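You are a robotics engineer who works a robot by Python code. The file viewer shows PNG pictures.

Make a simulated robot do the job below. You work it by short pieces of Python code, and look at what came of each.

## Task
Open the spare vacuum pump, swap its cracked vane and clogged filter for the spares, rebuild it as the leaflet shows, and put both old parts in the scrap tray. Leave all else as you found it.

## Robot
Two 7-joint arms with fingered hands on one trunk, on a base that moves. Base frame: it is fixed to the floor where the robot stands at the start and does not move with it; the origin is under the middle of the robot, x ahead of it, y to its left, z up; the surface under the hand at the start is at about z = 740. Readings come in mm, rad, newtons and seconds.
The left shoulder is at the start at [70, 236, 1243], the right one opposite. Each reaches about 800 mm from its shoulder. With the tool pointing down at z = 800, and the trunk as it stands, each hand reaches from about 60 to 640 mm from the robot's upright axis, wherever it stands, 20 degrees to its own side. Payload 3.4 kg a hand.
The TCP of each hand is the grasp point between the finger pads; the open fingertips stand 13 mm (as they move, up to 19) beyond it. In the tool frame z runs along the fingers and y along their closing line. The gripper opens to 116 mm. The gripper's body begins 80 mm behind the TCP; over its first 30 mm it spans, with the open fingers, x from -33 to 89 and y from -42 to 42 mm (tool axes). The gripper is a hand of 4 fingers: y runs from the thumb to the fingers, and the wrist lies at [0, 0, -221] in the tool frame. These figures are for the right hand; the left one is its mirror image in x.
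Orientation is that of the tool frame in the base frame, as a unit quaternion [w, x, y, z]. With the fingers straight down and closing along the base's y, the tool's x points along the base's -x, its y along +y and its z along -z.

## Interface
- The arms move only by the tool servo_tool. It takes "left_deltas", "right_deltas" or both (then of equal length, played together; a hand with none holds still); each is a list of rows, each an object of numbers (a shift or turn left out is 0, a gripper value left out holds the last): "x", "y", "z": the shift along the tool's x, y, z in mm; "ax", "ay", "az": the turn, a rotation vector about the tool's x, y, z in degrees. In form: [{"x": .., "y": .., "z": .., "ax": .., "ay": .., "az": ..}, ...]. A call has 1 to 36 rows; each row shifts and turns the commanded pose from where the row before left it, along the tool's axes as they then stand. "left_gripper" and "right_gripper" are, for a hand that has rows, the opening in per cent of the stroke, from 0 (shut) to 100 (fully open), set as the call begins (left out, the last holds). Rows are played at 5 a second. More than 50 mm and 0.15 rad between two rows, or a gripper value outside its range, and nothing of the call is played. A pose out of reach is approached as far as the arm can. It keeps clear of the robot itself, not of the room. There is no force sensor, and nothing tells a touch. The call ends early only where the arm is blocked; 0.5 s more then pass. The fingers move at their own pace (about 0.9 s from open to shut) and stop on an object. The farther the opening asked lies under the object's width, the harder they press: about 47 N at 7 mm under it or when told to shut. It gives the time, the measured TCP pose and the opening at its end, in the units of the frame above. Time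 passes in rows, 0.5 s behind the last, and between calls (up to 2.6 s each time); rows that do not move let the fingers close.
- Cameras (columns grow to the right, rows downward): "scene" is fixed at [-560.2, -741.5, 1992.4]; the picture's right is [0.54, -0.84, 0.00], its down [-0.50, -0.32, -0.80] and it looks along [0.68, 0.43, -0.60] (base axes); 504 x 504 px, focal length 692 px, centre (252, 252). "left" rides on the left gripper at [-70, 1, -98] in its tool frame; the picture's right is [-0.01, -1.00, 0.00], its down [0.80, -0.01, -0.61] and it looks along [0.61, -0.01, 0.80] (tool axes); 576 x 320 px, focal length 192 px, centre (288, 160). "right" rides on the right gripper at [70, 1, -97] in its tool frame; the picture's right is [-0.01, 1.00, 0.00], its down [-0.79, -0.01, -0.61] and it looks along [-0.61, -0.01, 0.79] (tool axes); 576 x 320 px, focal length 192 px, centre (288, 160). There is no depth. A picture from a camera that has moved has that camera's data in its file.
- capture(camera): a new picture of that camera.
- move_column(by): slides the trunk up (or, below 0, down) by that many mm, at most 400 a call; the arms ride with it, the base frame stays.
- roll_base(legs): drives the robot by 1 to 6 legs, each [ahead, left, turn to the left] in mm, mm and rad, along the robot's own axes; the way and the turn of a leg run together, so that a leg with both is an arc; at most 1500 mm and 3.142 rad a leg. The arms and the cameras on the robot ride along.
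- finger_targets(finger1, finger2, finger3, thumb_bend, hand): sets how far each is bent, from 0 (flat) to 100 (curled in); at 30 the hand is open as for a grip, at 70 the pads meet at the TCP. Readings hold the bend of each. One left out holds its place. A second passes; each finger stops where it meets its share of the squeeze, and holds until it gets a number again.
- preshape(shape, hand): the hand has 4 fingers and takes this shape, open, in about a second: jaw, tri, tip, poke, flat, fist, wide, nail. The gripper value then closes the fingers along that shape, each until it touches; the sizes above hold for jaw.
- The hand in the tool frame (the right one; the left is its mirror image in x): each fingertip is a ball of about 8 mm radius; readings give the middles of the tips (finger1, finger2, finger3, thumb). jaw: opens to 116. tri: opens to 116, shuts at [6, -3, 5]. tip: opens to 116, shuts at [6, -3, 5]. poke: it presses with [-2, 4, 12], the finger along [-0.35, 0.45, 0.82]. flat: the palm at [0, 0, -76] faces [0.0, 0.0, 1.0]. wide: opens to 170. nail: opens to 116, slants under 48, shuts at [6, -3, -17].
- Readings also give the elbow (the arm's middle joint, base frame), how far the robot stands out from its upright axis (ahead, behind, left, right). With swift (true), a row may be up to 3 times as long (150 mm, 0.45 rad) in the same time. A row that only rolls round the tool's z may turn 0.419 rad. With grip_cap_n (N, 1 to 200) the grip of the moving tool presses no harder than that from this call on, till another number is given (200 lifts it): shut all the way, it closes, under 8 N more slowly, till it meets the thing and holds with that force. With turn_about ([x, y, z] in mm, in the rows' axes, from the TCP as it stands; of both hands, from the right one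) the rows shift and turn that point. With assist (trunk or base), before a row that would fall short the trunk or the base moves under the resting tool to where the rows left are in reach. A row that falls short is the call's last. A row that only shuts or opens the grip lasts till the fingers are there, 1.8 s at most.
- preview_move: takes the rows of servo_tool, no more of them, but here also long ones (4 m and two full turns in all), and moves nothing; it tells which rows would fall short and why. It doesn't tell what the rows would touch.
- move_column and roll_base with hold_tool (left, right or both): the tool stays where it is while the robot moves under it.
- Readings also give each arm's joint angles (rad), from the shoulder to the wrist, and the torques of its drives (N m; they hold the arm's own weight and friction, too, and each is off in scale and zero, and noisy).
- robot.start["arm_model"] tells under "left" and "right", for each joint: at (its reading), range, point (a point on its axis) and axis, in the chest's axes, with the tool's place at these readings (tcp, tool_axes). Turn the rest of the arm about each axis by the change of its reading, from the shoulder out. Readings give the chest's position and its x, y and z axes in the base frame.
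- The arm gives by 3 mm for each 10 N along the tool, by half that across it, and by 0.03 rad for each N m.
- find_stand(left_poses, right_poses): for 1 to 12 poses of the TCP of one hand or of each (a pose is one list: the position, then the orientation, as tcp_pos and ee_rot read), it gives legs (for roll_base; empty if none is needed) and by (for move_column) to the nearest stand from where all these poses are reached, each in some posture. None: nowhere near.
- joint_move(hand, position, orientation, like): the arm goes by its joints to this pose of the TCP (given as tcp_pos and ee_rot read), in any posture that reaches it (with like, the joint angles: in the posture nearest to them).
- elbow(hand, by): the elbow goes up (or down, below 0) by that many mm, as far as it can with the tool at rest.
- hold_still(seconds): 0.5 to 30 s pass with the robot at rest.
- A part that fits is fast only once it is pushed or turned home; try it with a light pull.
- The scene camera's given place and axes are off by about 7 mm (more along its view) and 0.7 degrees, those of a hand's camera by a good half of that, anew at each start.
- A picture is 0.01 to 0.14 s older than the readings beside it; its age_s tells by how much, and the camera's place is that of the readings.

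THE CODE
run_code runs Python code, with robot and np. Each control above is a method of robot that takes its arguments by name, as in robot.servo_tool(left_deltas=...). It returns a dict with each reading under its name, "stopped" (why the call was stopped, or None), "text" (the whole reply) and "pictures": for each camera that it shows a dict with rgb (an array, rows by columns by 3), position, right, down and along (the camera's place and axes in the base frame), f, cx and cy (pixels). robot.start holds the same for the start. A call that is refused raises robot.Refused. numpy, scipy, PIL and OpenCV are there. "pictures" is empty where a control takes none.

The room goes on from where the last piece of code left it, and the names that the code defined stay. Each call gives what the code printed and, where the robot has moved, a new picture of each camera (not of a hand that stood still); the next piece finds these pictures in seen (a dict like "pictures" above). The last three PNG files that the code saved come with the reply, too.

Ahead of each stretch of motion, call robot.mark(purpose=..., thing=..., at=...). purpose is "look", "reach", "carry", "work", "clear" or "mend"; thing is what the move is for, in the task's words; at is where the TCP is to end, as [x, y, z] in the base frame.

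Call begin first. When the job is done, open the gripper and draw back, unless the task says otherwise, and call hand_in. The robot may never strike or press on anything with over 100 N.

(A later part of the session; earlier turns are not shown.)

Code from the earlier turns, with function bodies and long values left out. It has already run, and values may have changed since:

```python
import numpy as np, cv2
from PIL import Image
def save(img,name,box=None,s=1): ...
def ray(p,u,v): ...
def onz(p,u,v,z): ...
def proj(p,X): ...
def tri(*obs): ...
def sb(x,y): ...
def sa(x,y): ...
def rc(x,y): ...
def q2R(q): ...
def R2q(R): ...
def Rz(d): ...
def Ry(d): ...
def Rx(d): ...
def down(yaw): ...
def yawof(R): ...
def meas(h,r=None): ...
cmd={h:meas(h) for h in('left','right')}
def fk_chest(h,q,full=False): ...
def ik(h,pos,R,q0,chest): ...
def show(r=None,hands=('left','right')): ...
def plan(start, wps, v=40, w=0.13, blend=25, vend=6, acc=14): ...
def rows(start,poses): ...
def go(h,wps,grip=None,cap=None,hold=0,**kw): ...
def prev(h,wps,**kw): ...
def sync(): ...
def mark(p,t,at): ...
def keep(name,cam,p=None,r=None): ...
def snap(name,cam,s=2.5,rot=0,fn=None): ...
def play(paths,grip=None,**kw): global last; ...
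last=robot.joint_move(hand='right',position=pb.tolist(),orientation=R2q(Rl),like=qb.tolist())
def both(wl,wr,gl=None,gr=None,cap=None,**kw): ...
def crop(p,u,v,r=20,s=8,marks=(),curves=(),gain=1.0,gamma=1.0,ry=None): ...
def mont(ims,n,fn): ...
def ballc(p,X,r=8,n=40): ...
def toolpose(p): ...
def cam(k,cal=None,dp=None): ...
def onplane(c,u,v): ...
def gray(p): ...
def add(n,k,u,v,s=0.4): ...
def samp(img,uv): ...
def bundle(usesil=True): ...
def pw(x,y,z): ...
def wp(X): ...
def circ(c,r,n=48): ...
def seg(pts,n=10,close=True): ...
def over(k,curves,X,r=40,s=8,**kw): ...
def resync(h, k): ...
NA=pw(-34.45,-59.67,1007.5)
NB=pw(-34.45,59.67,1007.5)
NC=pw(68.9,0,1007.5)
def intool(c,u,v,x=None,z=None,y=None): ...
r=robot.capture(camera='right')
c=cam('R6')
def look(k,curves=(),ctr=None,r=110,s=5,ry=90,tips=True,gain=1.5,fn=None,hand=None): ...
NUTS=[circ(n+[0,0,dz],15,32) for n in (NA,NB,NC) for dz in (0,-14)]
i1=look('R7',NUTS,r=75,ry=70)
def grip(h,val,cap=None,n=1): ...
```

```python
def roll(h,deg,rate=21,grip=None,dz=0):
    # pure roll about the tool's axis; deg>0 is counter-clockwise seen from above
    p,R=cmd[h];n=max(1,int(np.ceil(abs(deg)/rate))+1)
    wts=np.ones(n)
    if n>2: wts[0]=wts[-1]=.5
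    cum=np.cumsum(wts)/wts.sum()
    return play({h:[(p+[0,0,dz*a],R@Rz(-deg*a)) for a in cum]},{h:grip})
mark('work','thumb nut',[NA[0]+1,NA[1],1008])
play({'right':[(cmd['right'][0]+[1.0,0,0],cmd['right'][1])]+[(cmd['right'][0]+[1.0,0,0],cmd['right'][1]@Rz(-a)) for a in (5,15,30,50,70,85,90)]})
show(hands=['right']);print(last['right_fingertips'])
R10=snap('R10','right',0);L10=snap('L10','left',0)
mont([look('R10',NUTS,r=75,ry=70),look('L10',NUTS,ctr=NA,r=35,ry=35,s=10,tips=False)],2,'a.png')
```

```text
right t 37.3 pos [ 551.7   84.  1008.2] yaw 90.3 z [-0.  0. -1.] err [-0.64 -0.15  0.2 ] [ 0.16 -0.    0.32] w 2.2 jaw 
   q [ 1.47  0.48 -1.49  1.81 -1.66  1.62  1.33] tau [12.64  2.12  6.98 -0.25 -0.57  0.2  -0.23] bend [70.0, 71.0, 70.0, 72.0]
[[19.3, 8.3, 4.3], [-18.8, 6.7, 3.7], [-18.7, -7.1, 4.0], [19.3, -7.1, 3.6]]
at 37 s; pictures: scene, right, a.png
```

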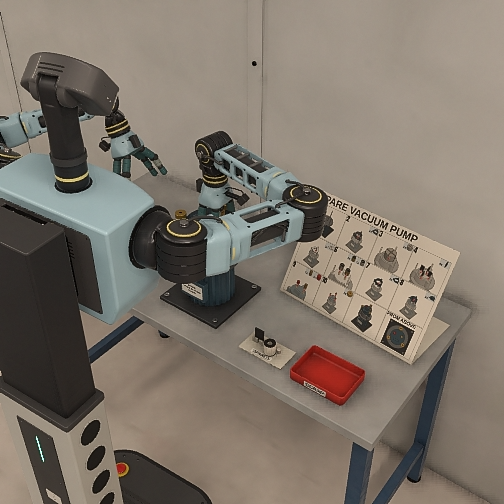

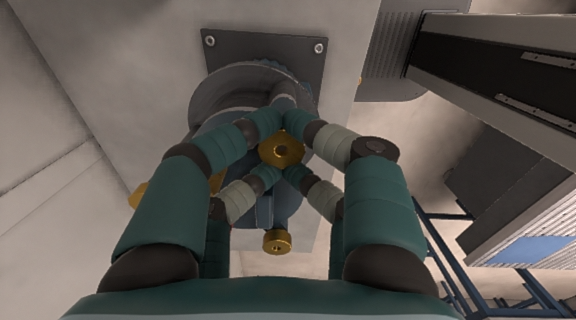

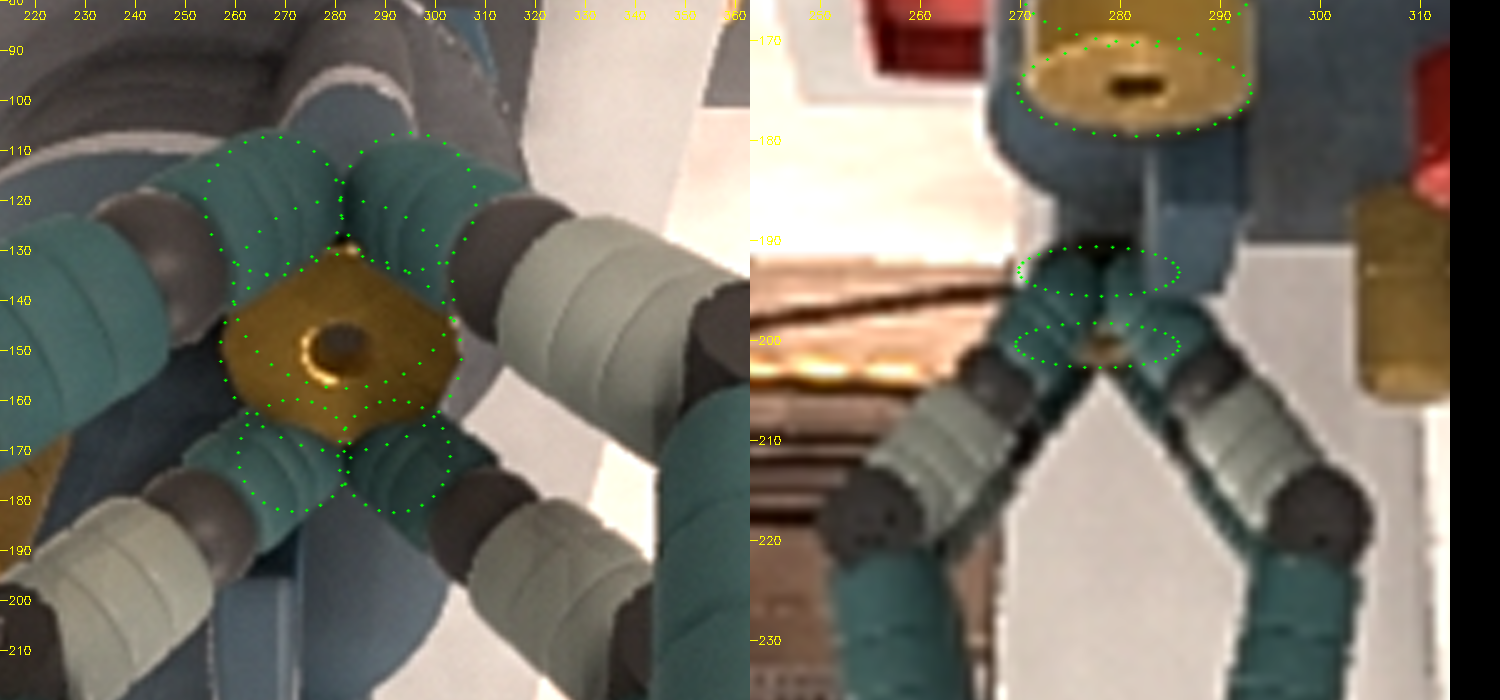

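```python
roll('right',225)
show(hands=['right']);print(last['right_fingertips'])
R11=snap('R11','right',0);L11=snap('L11','left',0)
mont([look(k,r=36,ry=36,s=9,tips=False,gain=2) for k in('R9','R10','R11')]+[look(k,NUTS,ctr=NA,r=27,ry=27,s=12,tips=False) for k in ('L8','L10','L11')],3,'a.png')
```

```text
right t 40.3 pos [ 551.8   83.8 1008.7] yaw -45.0 z [ 0.  0. -1.] err [-0.54 -0.35  0.7 ] [ 0.11 -0.04 -0.03] w 2.3 jaw 
   q [ 1.51  0.48 -1.54  1.81 -1.62  1.58 -2.59] tau [11.44 -0.01  7.02 -0.17 -0.07 -0.14 -0.22] bend [70.0, 71.0, 70.0, 72.0]
[[19.3, 8.3, 4.3], [-18.8, 6.7, 3.7], [-19.0, -7.4, 4.0], [19.3, -7.1, 3.6]]
at 40 s; pictures: scene, right, a.png
```

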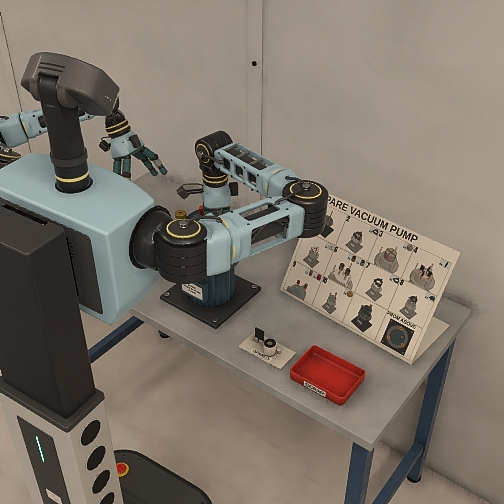

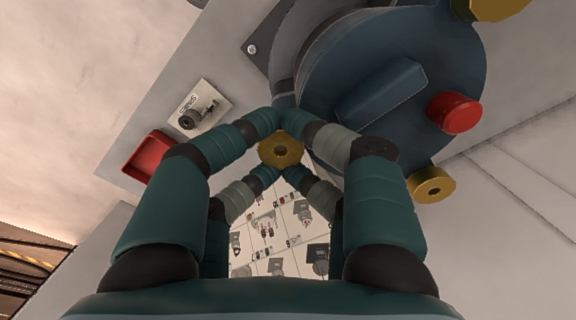

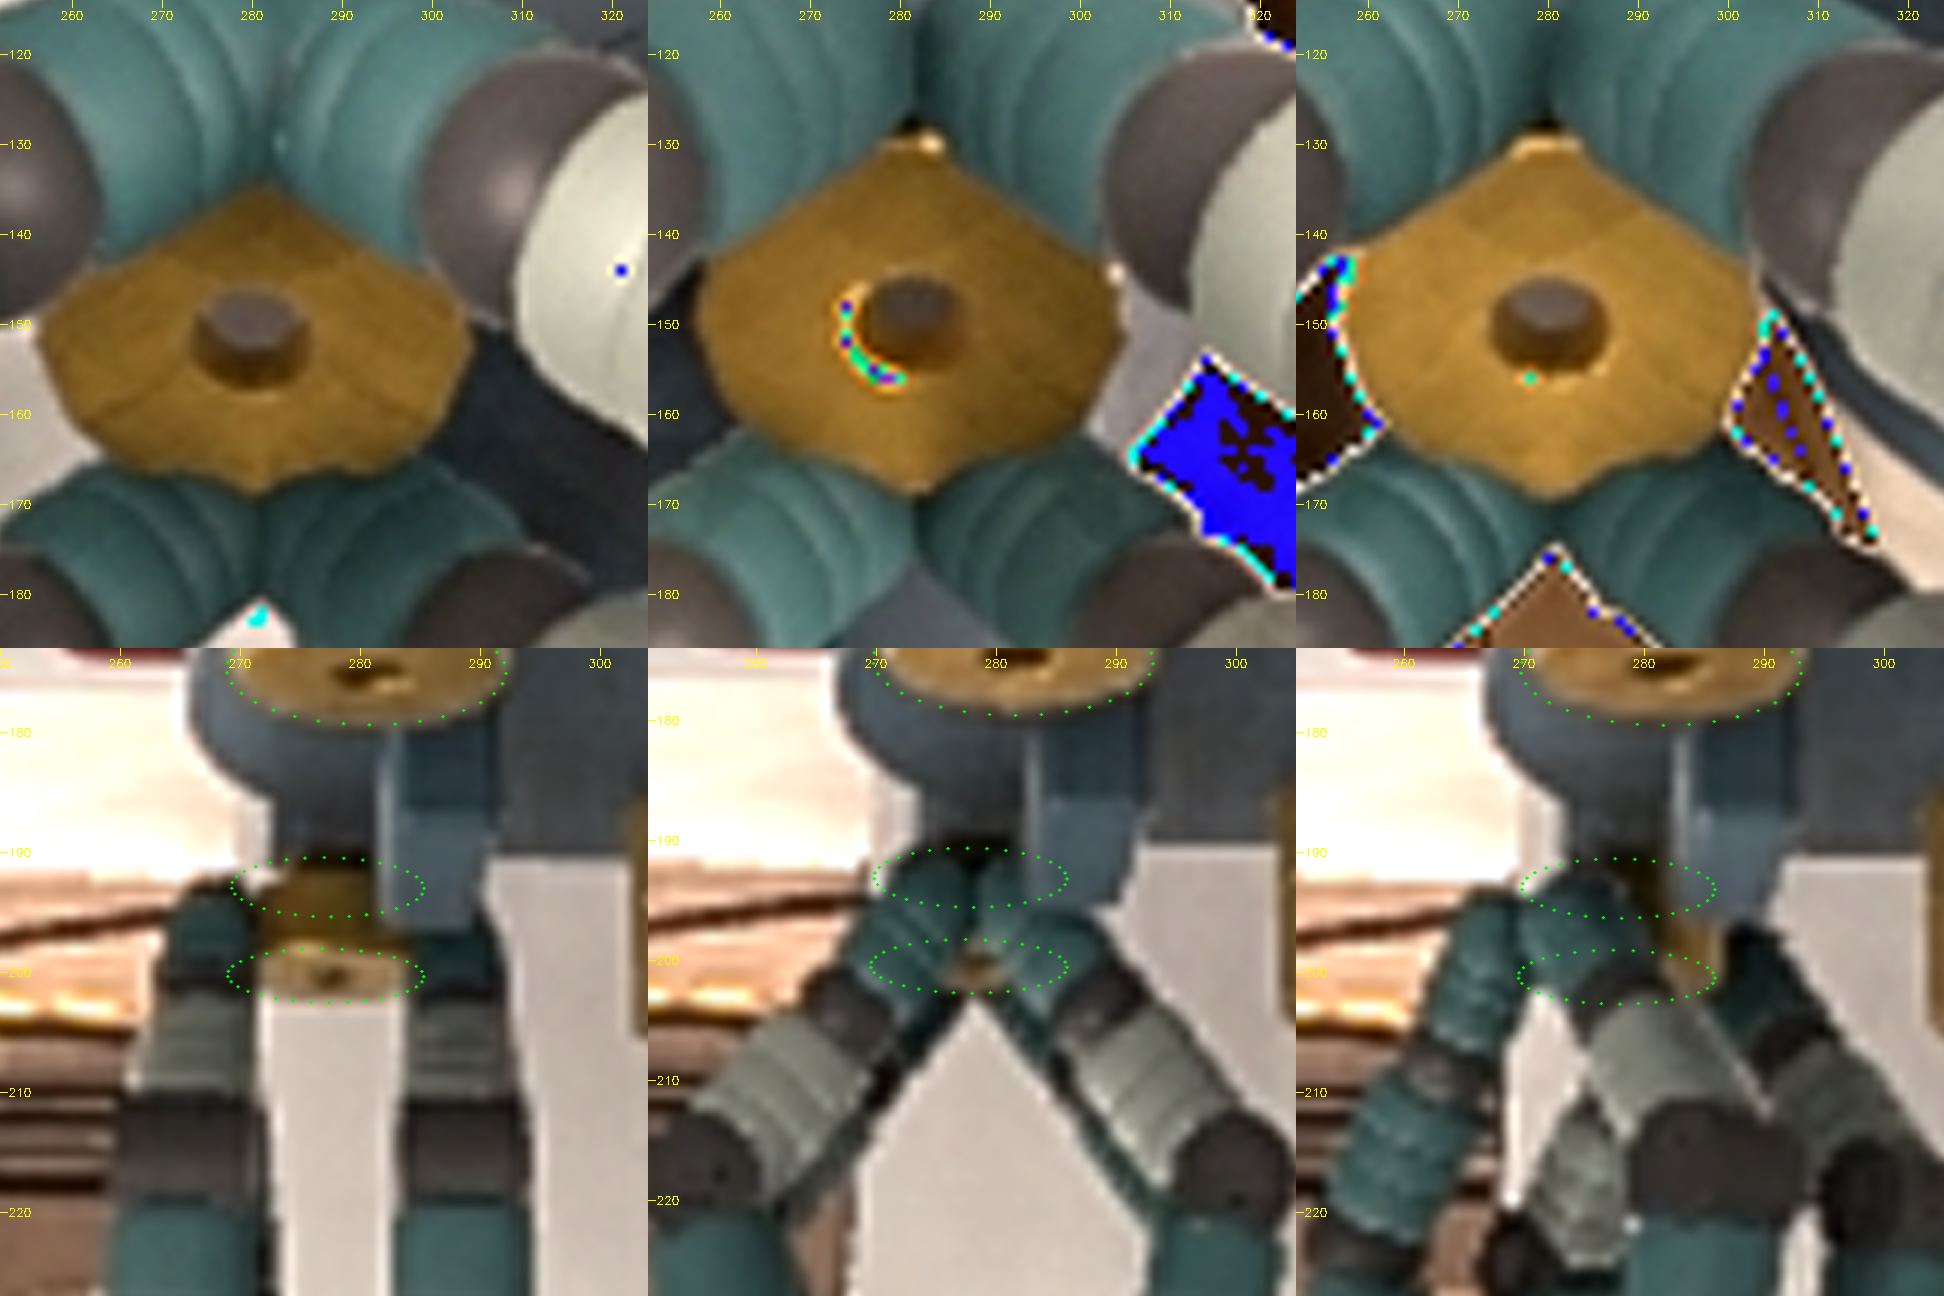

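```python
_crop=crop
def crop(p,u,v,gain=1.0,**kw): return _crop(p,u,v,gain=float(gain),**kw)
def rel(h,d,v=8,**kw): return go(h,[(cmd[h][0]+np.array(d,float),cmd[h][1])],v=v,**kw)
rel('right',[0,0,4],v=3,vend=2)
show(hands=['right']);print(last['right_fingertips'])
R12=snap('R12','right',0);L12=snap('L12','left',0)
mont([look(k,r=36,ry=36,s=9,tips=False,gain=1.6) for k in('R11','R12')]+[look(k,NUTS,ctr=NA,r=27,ry=27,s=12,tips=False) for k in ('L11','L12')],2,'a.png')
```

```text
right t 40.9 pos [ 552.1   83.6 1009.5] yaw -45.0 z [-0.  0. -1.] err [-0.24 -0.55 -2.5 ] [ 0.15  0.06 -0.03] w 1.9 jaw 
   q [ 1.51  0.48 -1.54  1.81 -1.62  1.59 -2.59] tau [14.8   1.39  9.15 -0.9  -0.59  0.24 -0.15] bend [70.0, 71.0, 70.0, 71.0]
[[19.3, 8.3, 4.3], [-18.8, 6.7, 3.7], [-19.0, -7.4, 4.0], [19.1, -7.7, 3.6]]
at 41 s; pictures: scene, a.png
```

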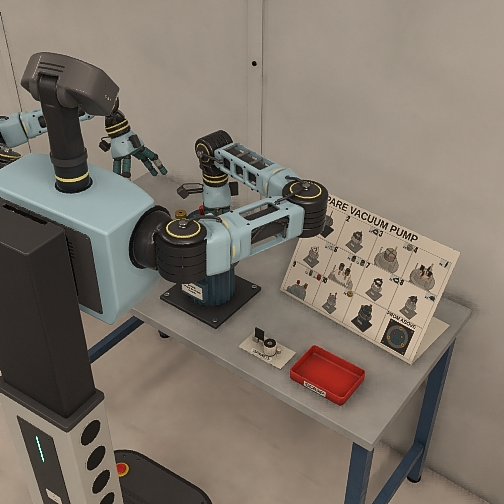

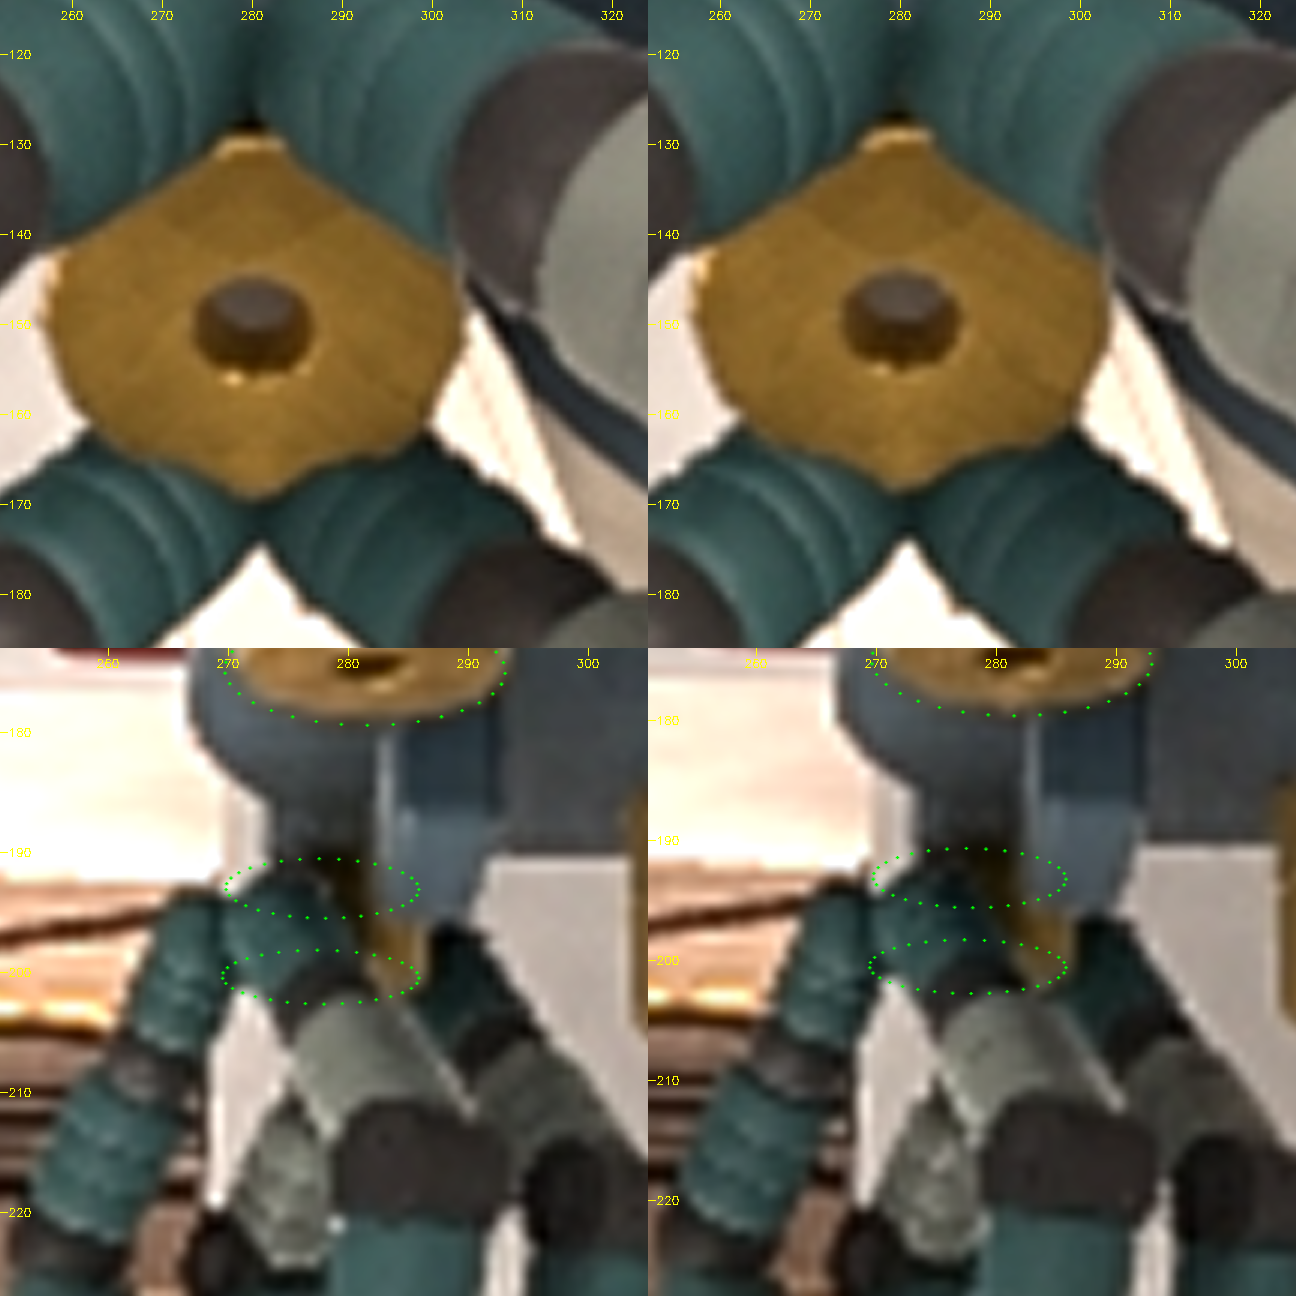

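```python
p=np.r_[NA[0]+.3,NA[1],1008.5]
play({'right':[(cmd['right'][0]+(p-cmd['right'][0])*a,cmd['right'][1]) for a in (.5,1,1)]},{'right':14})
roll('right',-315,rate=23)
show(hands=['right']);print(last['right_fingertips'])
R13=snap('R13','right',0);L13=snap('L13','left',0)
mont([look(k,NUTS,r=36,ry=36,s=9,tips=False,gain=1.6,ctr=NA) for k in('R7','R13')]+[look(k,NUTS,ctr=NA,r=27,ry=27,s=12,tips=False) for k in ('L6','L13')],2,'a.png')
```

```text
right t 45.5 pos [ 551.2   83.8 1008.9] yaw 0.1 z [-0. -0. -1.] err [-0.44 -0.35  0.4 ] [0.   0.11 0.11] w 15.9 jaw 
   q [ 1.44  0.47 -1.46  1.81 -1.67  1.65  2.9 ] tau [11.75  0.95  7.41  0.47  0.07 -0.06 -0.11] bend [64.0, 64.0, 64.0, 65.0]
[[19.0, 16.6, 4.7], [-18.7, 16.0, 5.1], [-19.3, -15.7, 4.7], [19.2, -16.8, 4.8]]
at 46 s; pictures: scene, right, a.png
```

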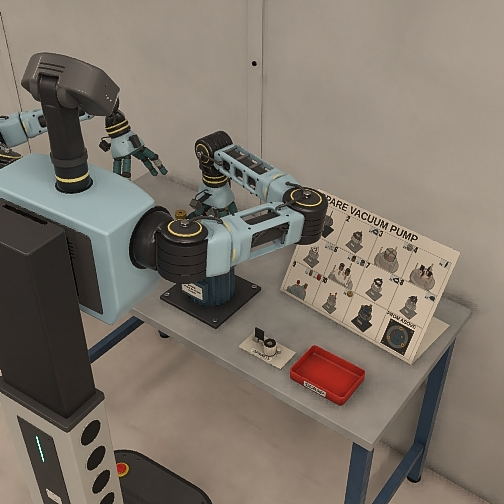

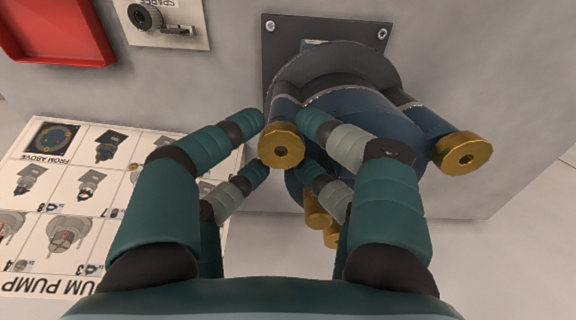

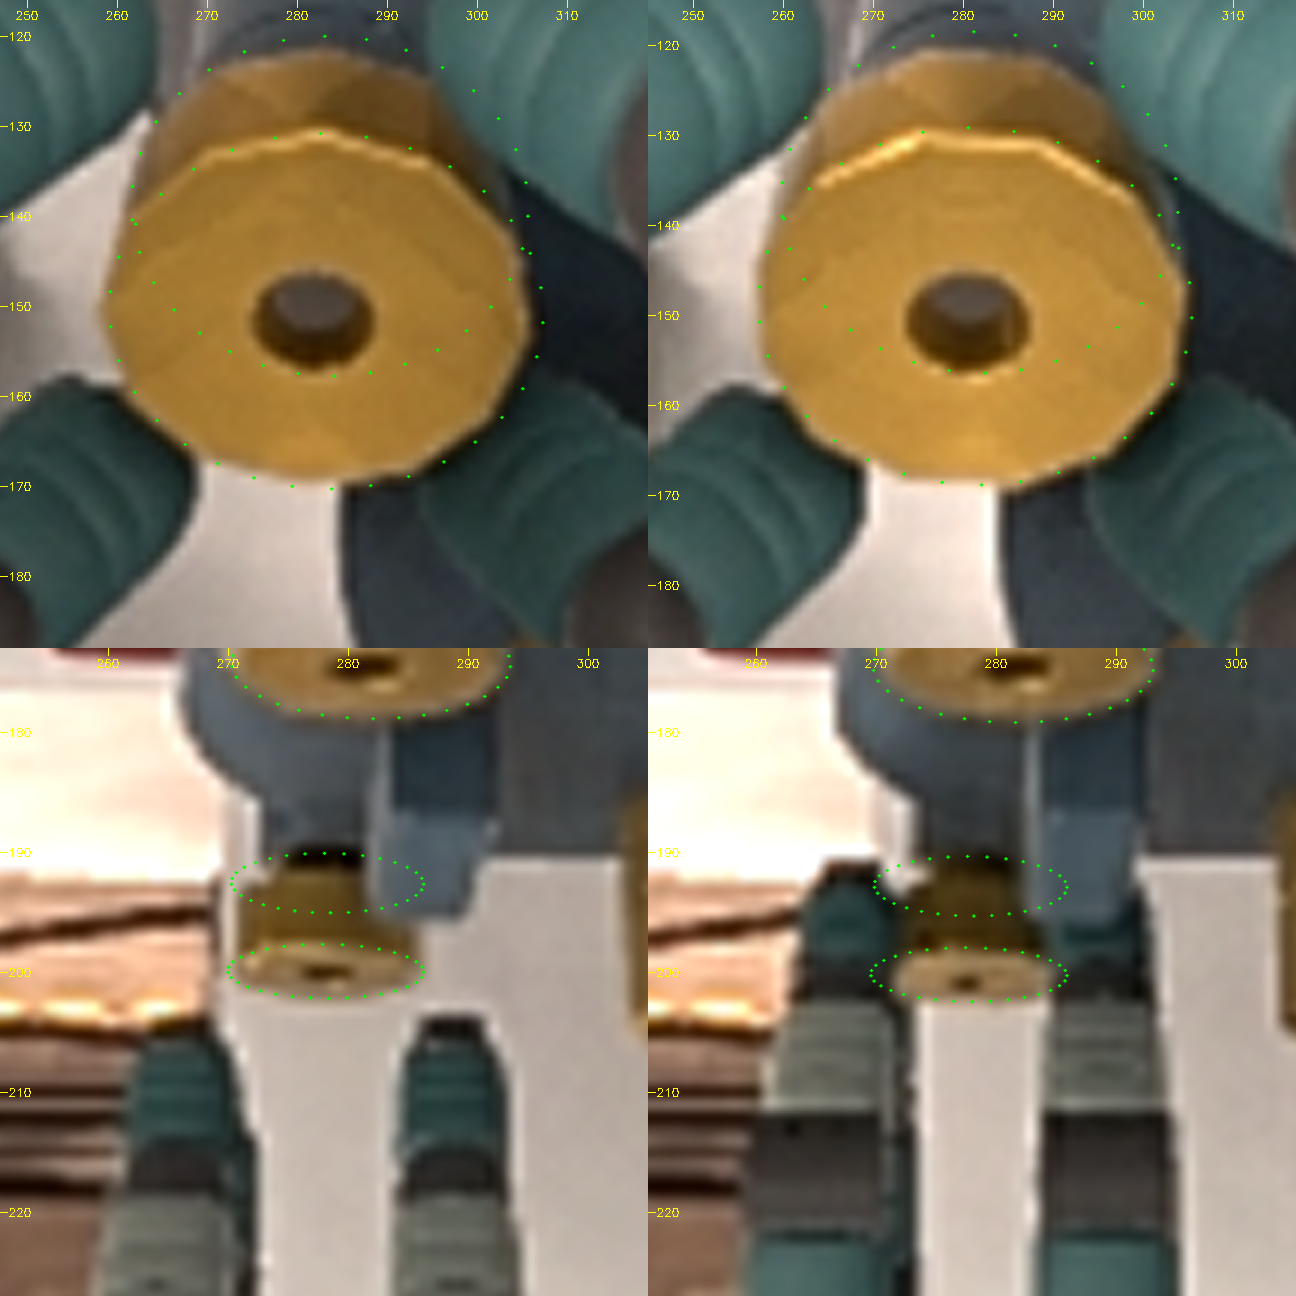

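```python
def stroke(h,deg,pull=0,rate=22):
    # turn, adding the axial shift over the first rows
    p,R=cmd[h];n=int(np.ceil(abs(deg)/rate))+1
    wts=np.ones(n);wts[0]=wts[-1]=.5;cum=np.cumsum(wts)/wts.sum()
    P=[(p+[0,0,pull],R@Rz(-np.sign(deg)*4))] if pull else []
    d0=np.sign(deg)*4 if pull else 0
    return play({h:P+[(p+[0,0,pull],R@Rz(-(d0+(deg-d0)*a))) for a in cum]})
grip('right',2.5,cap=20);show(hands=['right']);print(last['right_fingertips'])
stroke('right',325,pull=3.5)
show(hands=['right']);print(last['right_fingertips'])
R14=snap('R14','right',0);L14=snap('L14','left',0)
mont([look(k,r=36,ry=36,s=9,tips=False,gain=1.6) for k in('R12','R14')]+[look(k,NUTS,ctr=NA,r=27,ry=27,s=12,tips=False) for k in ('L12','L14')],2,'a.png')
```

```text
right t 47.4 pos [ 552.4   85.  1008.4] yaw 0.1 z [ 0.  0. -1.] err [ 0.76  0.85 -0.1 ] [ 0.   -0.    0.11] w 4.3 jaw 
   q [ 1.44  0.48 -1.46  1.82 -1.68  1.64  2.9 ] tau [12.68  1.92  7.66  0.48  0.2   0.84 -0.15] bend [70.0, 71.0, 70.0, 76.0]
[[19.1, 8.3, 3.0], [-18.7, 6.3, 2.8], [-19.5, -8.1, 2.8], [20.5, -4.0, 2.2]]
right t 51.4 pos [ 553.4   83.6 1012.8] yaw -34.6 z [ 0.  0. -1.] err [ 1.76 -0.55  0.8 ] [ 0.   -0.    0.45] w 3.4 jaw 
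   q [ 1.52  0.48 -1.54  1.82 -1.61  1.58 -2.77] tau [12.09  1.4   7.03 -0.33 -0.06  0.77 -0.2 ] bend [70.0, 71.0, 70.0, 74.0]
[[18.9, 8.5, 4.1], [-19.6, 7.4, 3.8], [-19.5, -8.1, 2.8], [19.0, -5.6, 2.9]]
at 51 s; pictures: scene, right, a.png
```

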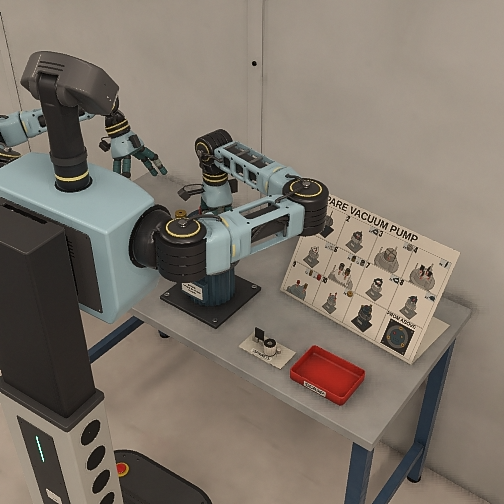

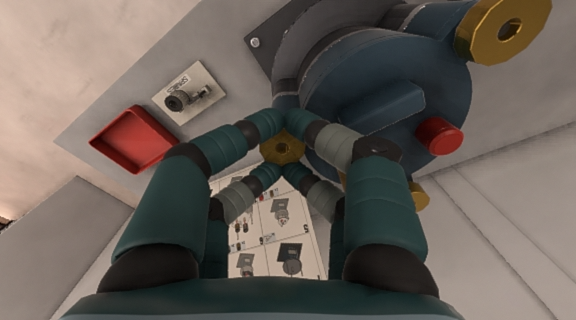

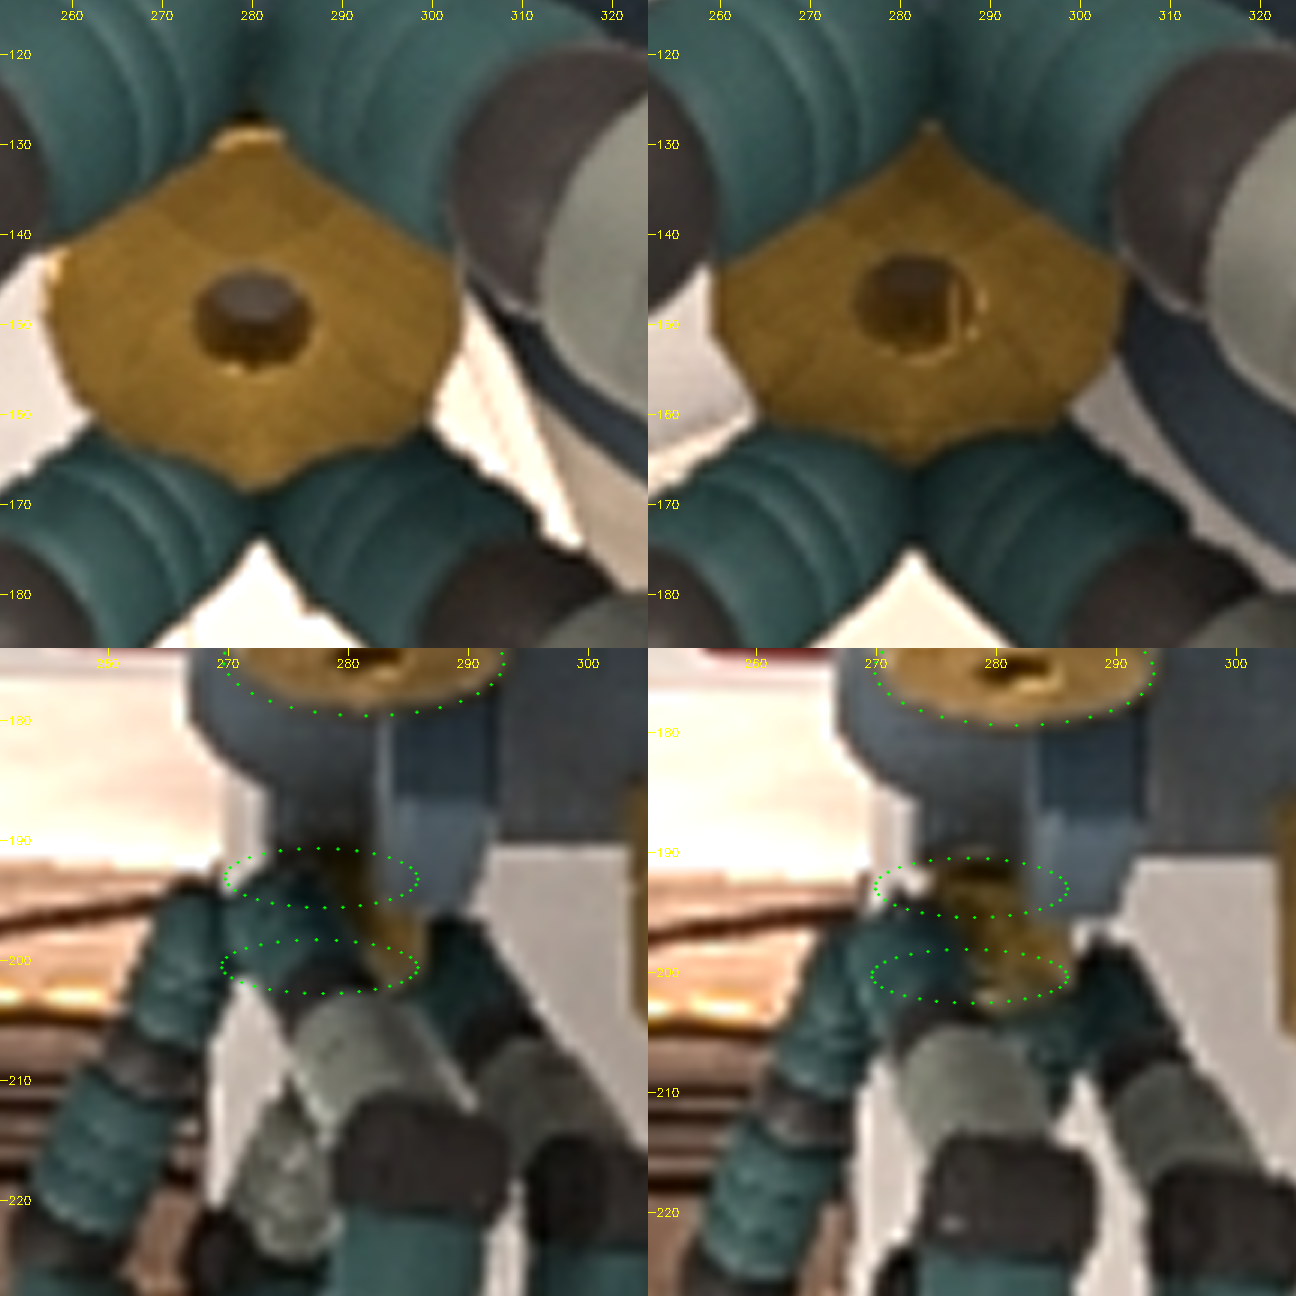

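```python
rel('right',[0,0,3],v=3,vend=2)
show(hands=['right']);print(last['right_fingertips'])
R15=snap('R15','right',0);L15=snap('L15','left',0)
mont([look(k,r=36,ry=36,s=9,tips=False,gain=1.6) for k in('R14','R15')]+[look(k,NUTS,ctr=NA,r=27,ry=27,s=12,tips=False) for k in ('L14','L15')],2,'a.png')
```

```text
right t 52.1 pos [ 552.1   84.9 1014. ] yaw -34.8 z [-0. -0. -1.] err [ 0.46  0.75 -1.  ] [-0.22  0.07  0.2 ] w 3.4 jaw 
   q [ 1.53  0.48 -1.54  1.82 -1.61  1.59 -2.77] tau [13.36  0.45  8.31  0.34  0.1   0.47 -0.15] bend [69.0, 70.0, 70.0, 72.0]
[[19.3, 10.0, 3.6], [-18.7, 7.4, 3.5], [-19.3, -9.0, 3.7], [19.2, -7.1, 3.4]]
at 52 s; pictures: scene, a.png
```

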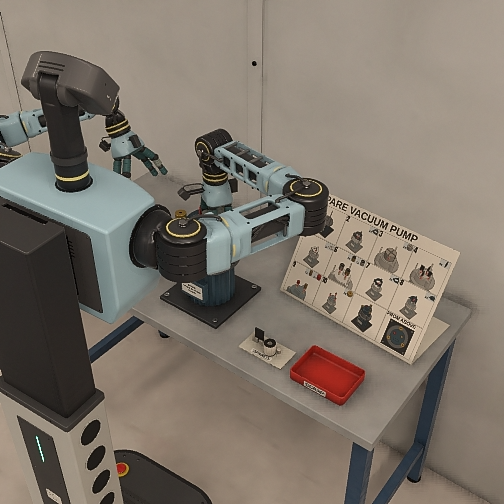

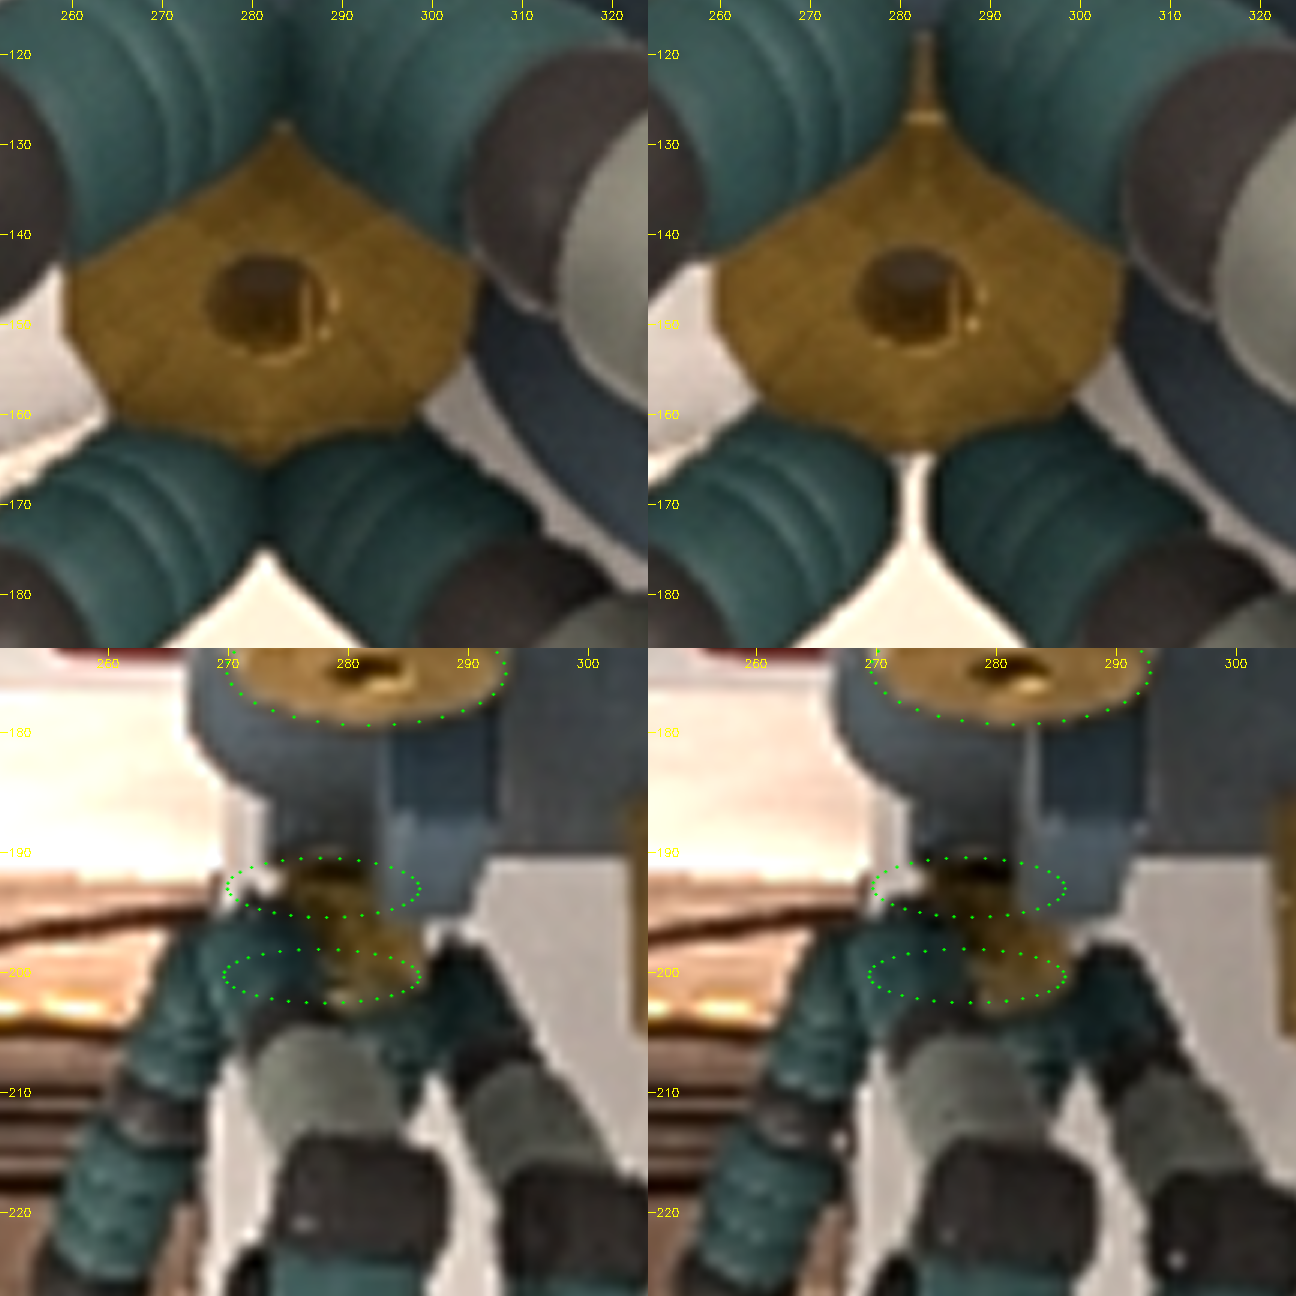

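```python
def rewind(h,deg,z,op=14,xy=None):
    p0,R=cmd[h];p=np.r_[p0[:2] if xy is None else xy,z]
    n=int(np.ceil(abs(deg)/23))+1
    wts=np.ones(n);wts[0]=wts[-1]=.5;cum=np.cumsum(wts)/wts.sum()
    return play({h:[(p0+(p-p0)*a,R) for a in (.3,.7,1)]+[(p,R@Rz(-deg*a)) for a in cum]},{h:op})
rewind('right',-325,1008.5)
R16=snap('R16','right',0);L16=snap('L16','left',0);show(hands=['right'])
grip('right',2.5,cap=20);show(hands=['right']);print(last['right_fingertips'])
stroke('right',325,pull=3.5)
show(hands=['right']);print(last['right_fingertips'])
R17=snap('R17','right',0);L17=snap('L17','left',0)
mont([look(k,r=36,ry=36,s=9,tips=False,gain=1.6) for k in('R16','R17')]+[look(k,NUTS,ctr=NA,r=27,ry=27,s=12,tips=False) for k in ('L16','L17')],2,'a.png')
```

```text
right t 56.9 pos [ 552.    82.4 1009.9] yaw -0.0 z [ 0. -0. -1.] err [ 0.36 -1.75  1.4 ] [-0.11 -0.   -0.  ] w 17.3 jaw 
   q [ 1.45  0.48 -1.46  1.82 -1.67  1.65  2.91] tau [11.45  0.22  7.04  0.14 -0.12 -0.1  -0.19] bend [64.0, 64.0, 64.0, 64.0]
right t 58.3 pos [ 551.3   83.7 1007.6] yaw 0.1 z [ 0. -0. -1.] err [-0.34 -0.45 -0.9 ] [-0.11 -0.    0.11] w 8.5 jaw 
   q [ 1.45  0.47 -1.46  1.81 -1.67  1.65  2.91] tau [12.79  1.93  8.12  0.37 -0.26  0.46 -0.12] bend [70.0, 71.0, 71.0, 68.0]
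[[19.2, 8.3, 2.8], [-18.9, 6.2, 2.1], [-19.6, -7.4, 2.1], [18.5, -5.6, 1.5]]
right t 62.3 pos [ 553.3   85.1 1012.2] yaw -35.0 z [ 0.01  0.   -1.  ] err [1.66 0.95 0.2 ] [ 0.26 -0.32 -0.02] w 0.3 jaw 
   q [ 1.53  0.48 -1.54  1.82 -1.61  1.58 -2.76] tau [10.18  2.01  5.68  1.06  1.05  1.14 -0.18] bend [70.0, 70.0, 72.0, 73.0]
[[18.2, 8.6, 3.7], [-19.5, 7.7, 4.6], [-19.6, -4.9, 3.5], [20.3, -3.4, 3.4]]
at 62 s; pictures: scene, right, a.png
```

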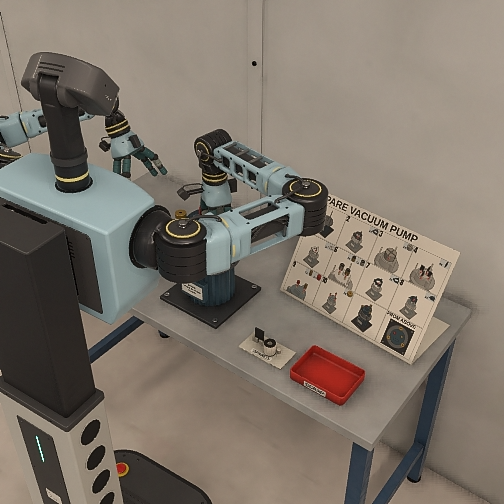

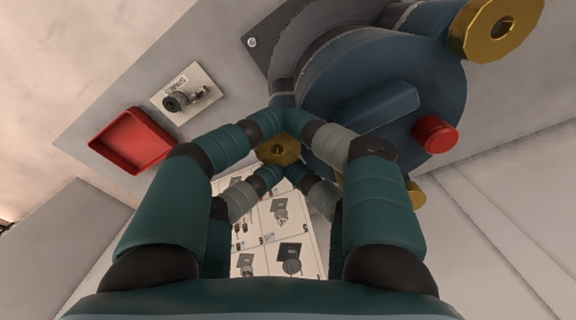

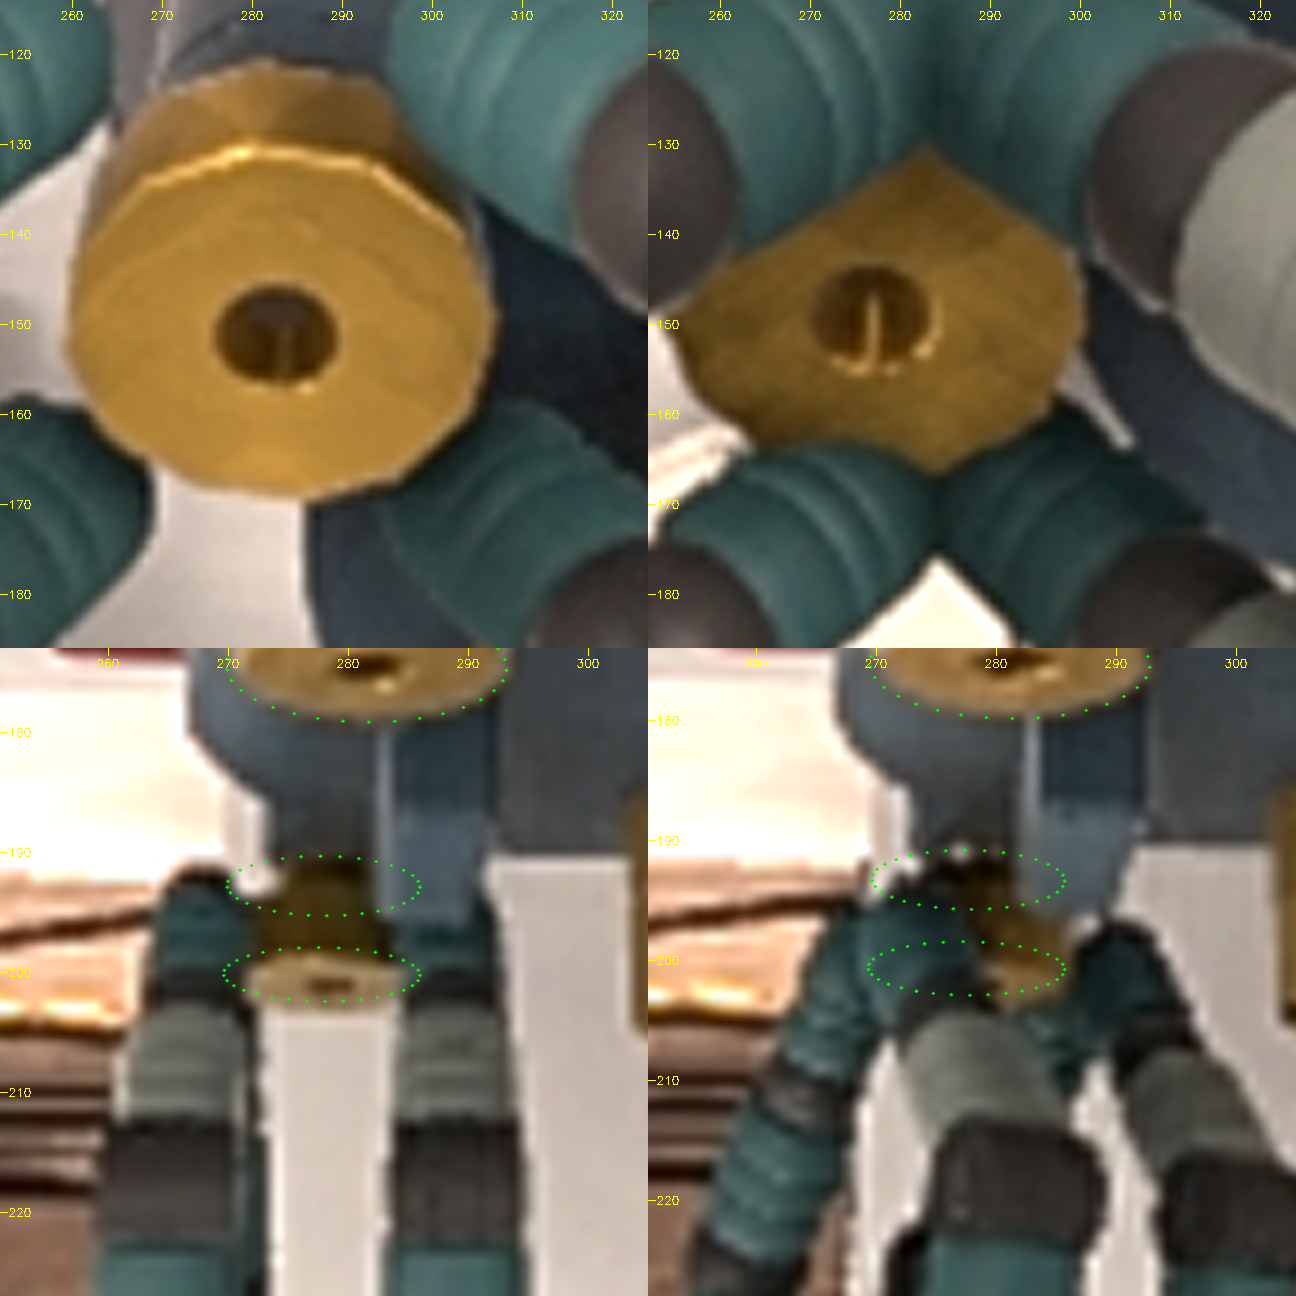

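```python
mark('reach','thumb nut',meas('left')[0])
last=robot.preshape(shape='tri',hand='left');print(last['left_fingertips'],last['left_bend'],last['left_grip_width'])
grip('left',32);print(last['left_fingertips'],last['left_bend'],last['left_grip_width'])
L18=snap('L18','left',0)
look('L18',r=200,ry=140,s=3,fn='a.png');
```

```text
[[-18.8, 66.3, 4.9], [18.8, 65.8, 5.8], [18.8, -66.2, 4.5], [-18.9, -67.0, 5.3]] [30.0, 30.0, 30.0, 30.0] 116.1
[[-19.1, 25.4, 4.0], [18.3, 24.8, 4.0], [19.0, -26.5, 3.7], [-19.0, -26.7, 4.1]] [58.0, 58.0, 58.0, 57.0] 37.2
at 66 s; pictures: scene, left, a.png
```

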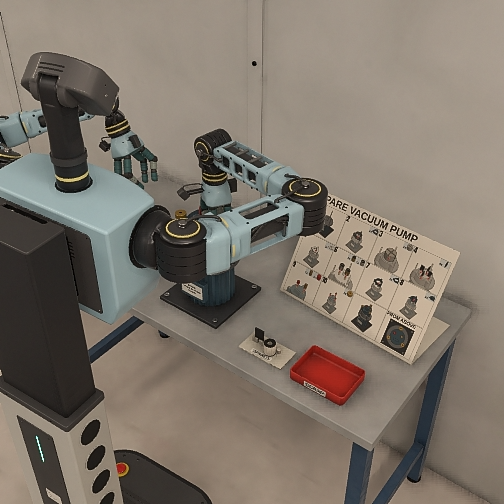

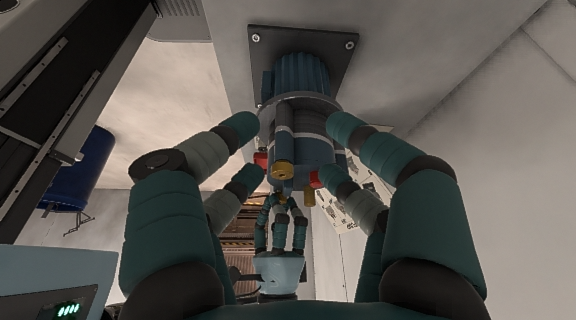

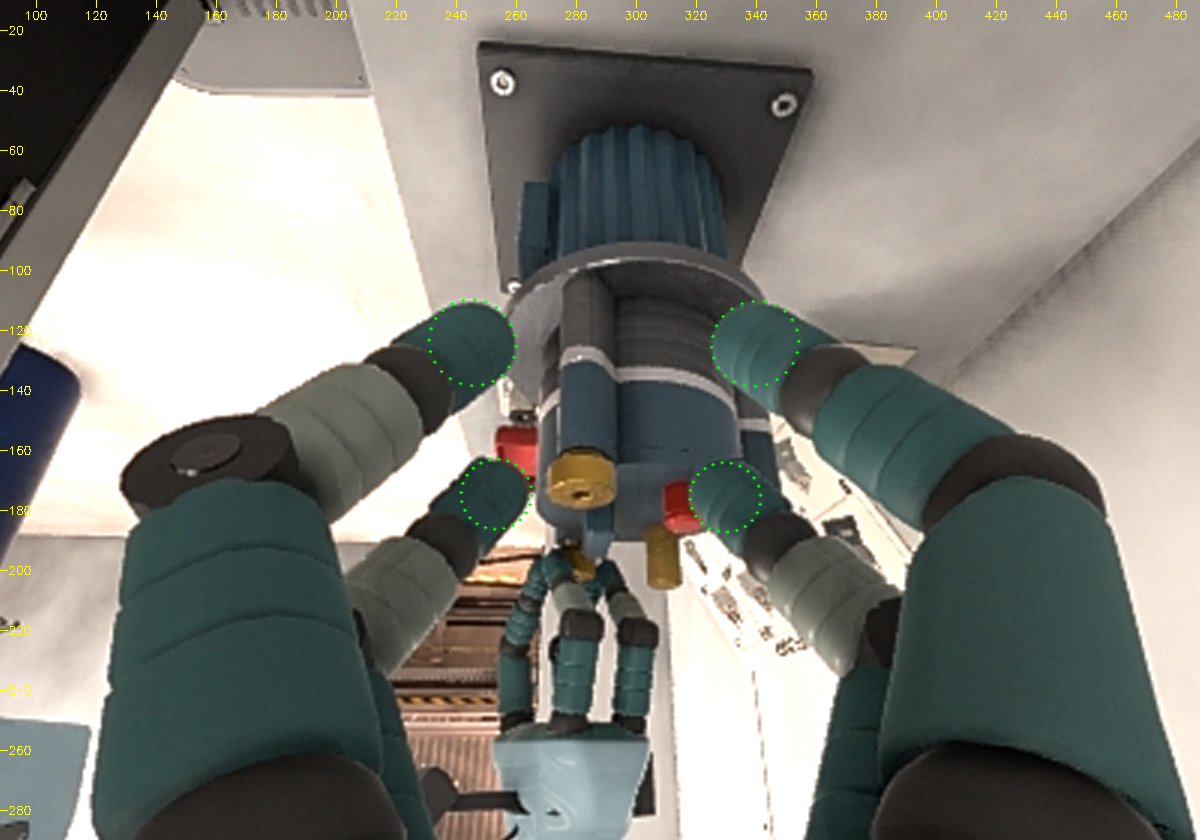

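```python
grip('left',13);print(last['left_fingertips'],last['left_bend'],last['left_grip_width'])
print(last['text'])
```

```text
[[-19.5, 13.3, 4.1], [18.9, 12.8, 4.5], [19.0, -13.2, 4.1], [-18.2, -14.8, 4.1]] [67.0, 67.0, 67.0, 65.0] 15.0
time: 66.9
left_tcp_pos: [568.9, 331.0, 1049.1]
left_ee_rot: [0.152, 0.691, -0.691, 0.151]
left_grip_width: 15.0
left_shape: tri
left_bend: [67.0, 67.0, 67.0, 65.0]
left_fingertips: [[-19.5, 13.3, 4.1], [18.9, 12.8, 4.5], [19.0, -13.2, 4.1], [-18.2, -14.8, 4.1]]
left_joint angles: [1.126, 1.122, -1.016, 1.936, -1.384, 1.477, 0.764]
left_joint torques: [9.99, 1.91, 8.99, 0.33, 0.39, -0.36, -0.02]
left_elbow: [325.4, 601.8, 1193.4]
right_tcp_pos: [553.2, 85.1, 1012.2]
right_ee_rot: [0.002, 0.3, 0.954, -0.001]
right_grip_width: 0.3
right_shape: jaw
right_bend: [70.0, 70.0, 72.0, 73.0]
right_fingertips: [[18.2, 8.6, 3.7], [-19.5, 7.7, 4.6], [-19.6, -4.9, 3.5], [20.3, -3.4, 3.4]]
right_joint angles: [1.529, 0.478, -1.543, 1.815, -1.613, 1.587, -2.765]
right_joint torques: [10.84, 2.34, 5.75, 0.62, 0.69, 1.49, -0.19]
right_elbow: [450.4, -206.0, 1227.4]
left joints allow a turn about the tool's z of: [3.665, -2.269]
trunk travel left (down, up): [-747.0, 193.0]
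robot x, y, heading: [128.6, 126.6, 0.007]
stands out: [500.0, 263.0, 548.0, 390.0]
chest position: [129.3, 132.8, 1241.8]
chest axes: [[1.0, 0.0026, -0.0038], [-0.0026, 1.0, -0.0023], [0.0038, 0.0023, 1.0]]
at 67 s; pictures: scene, left
```

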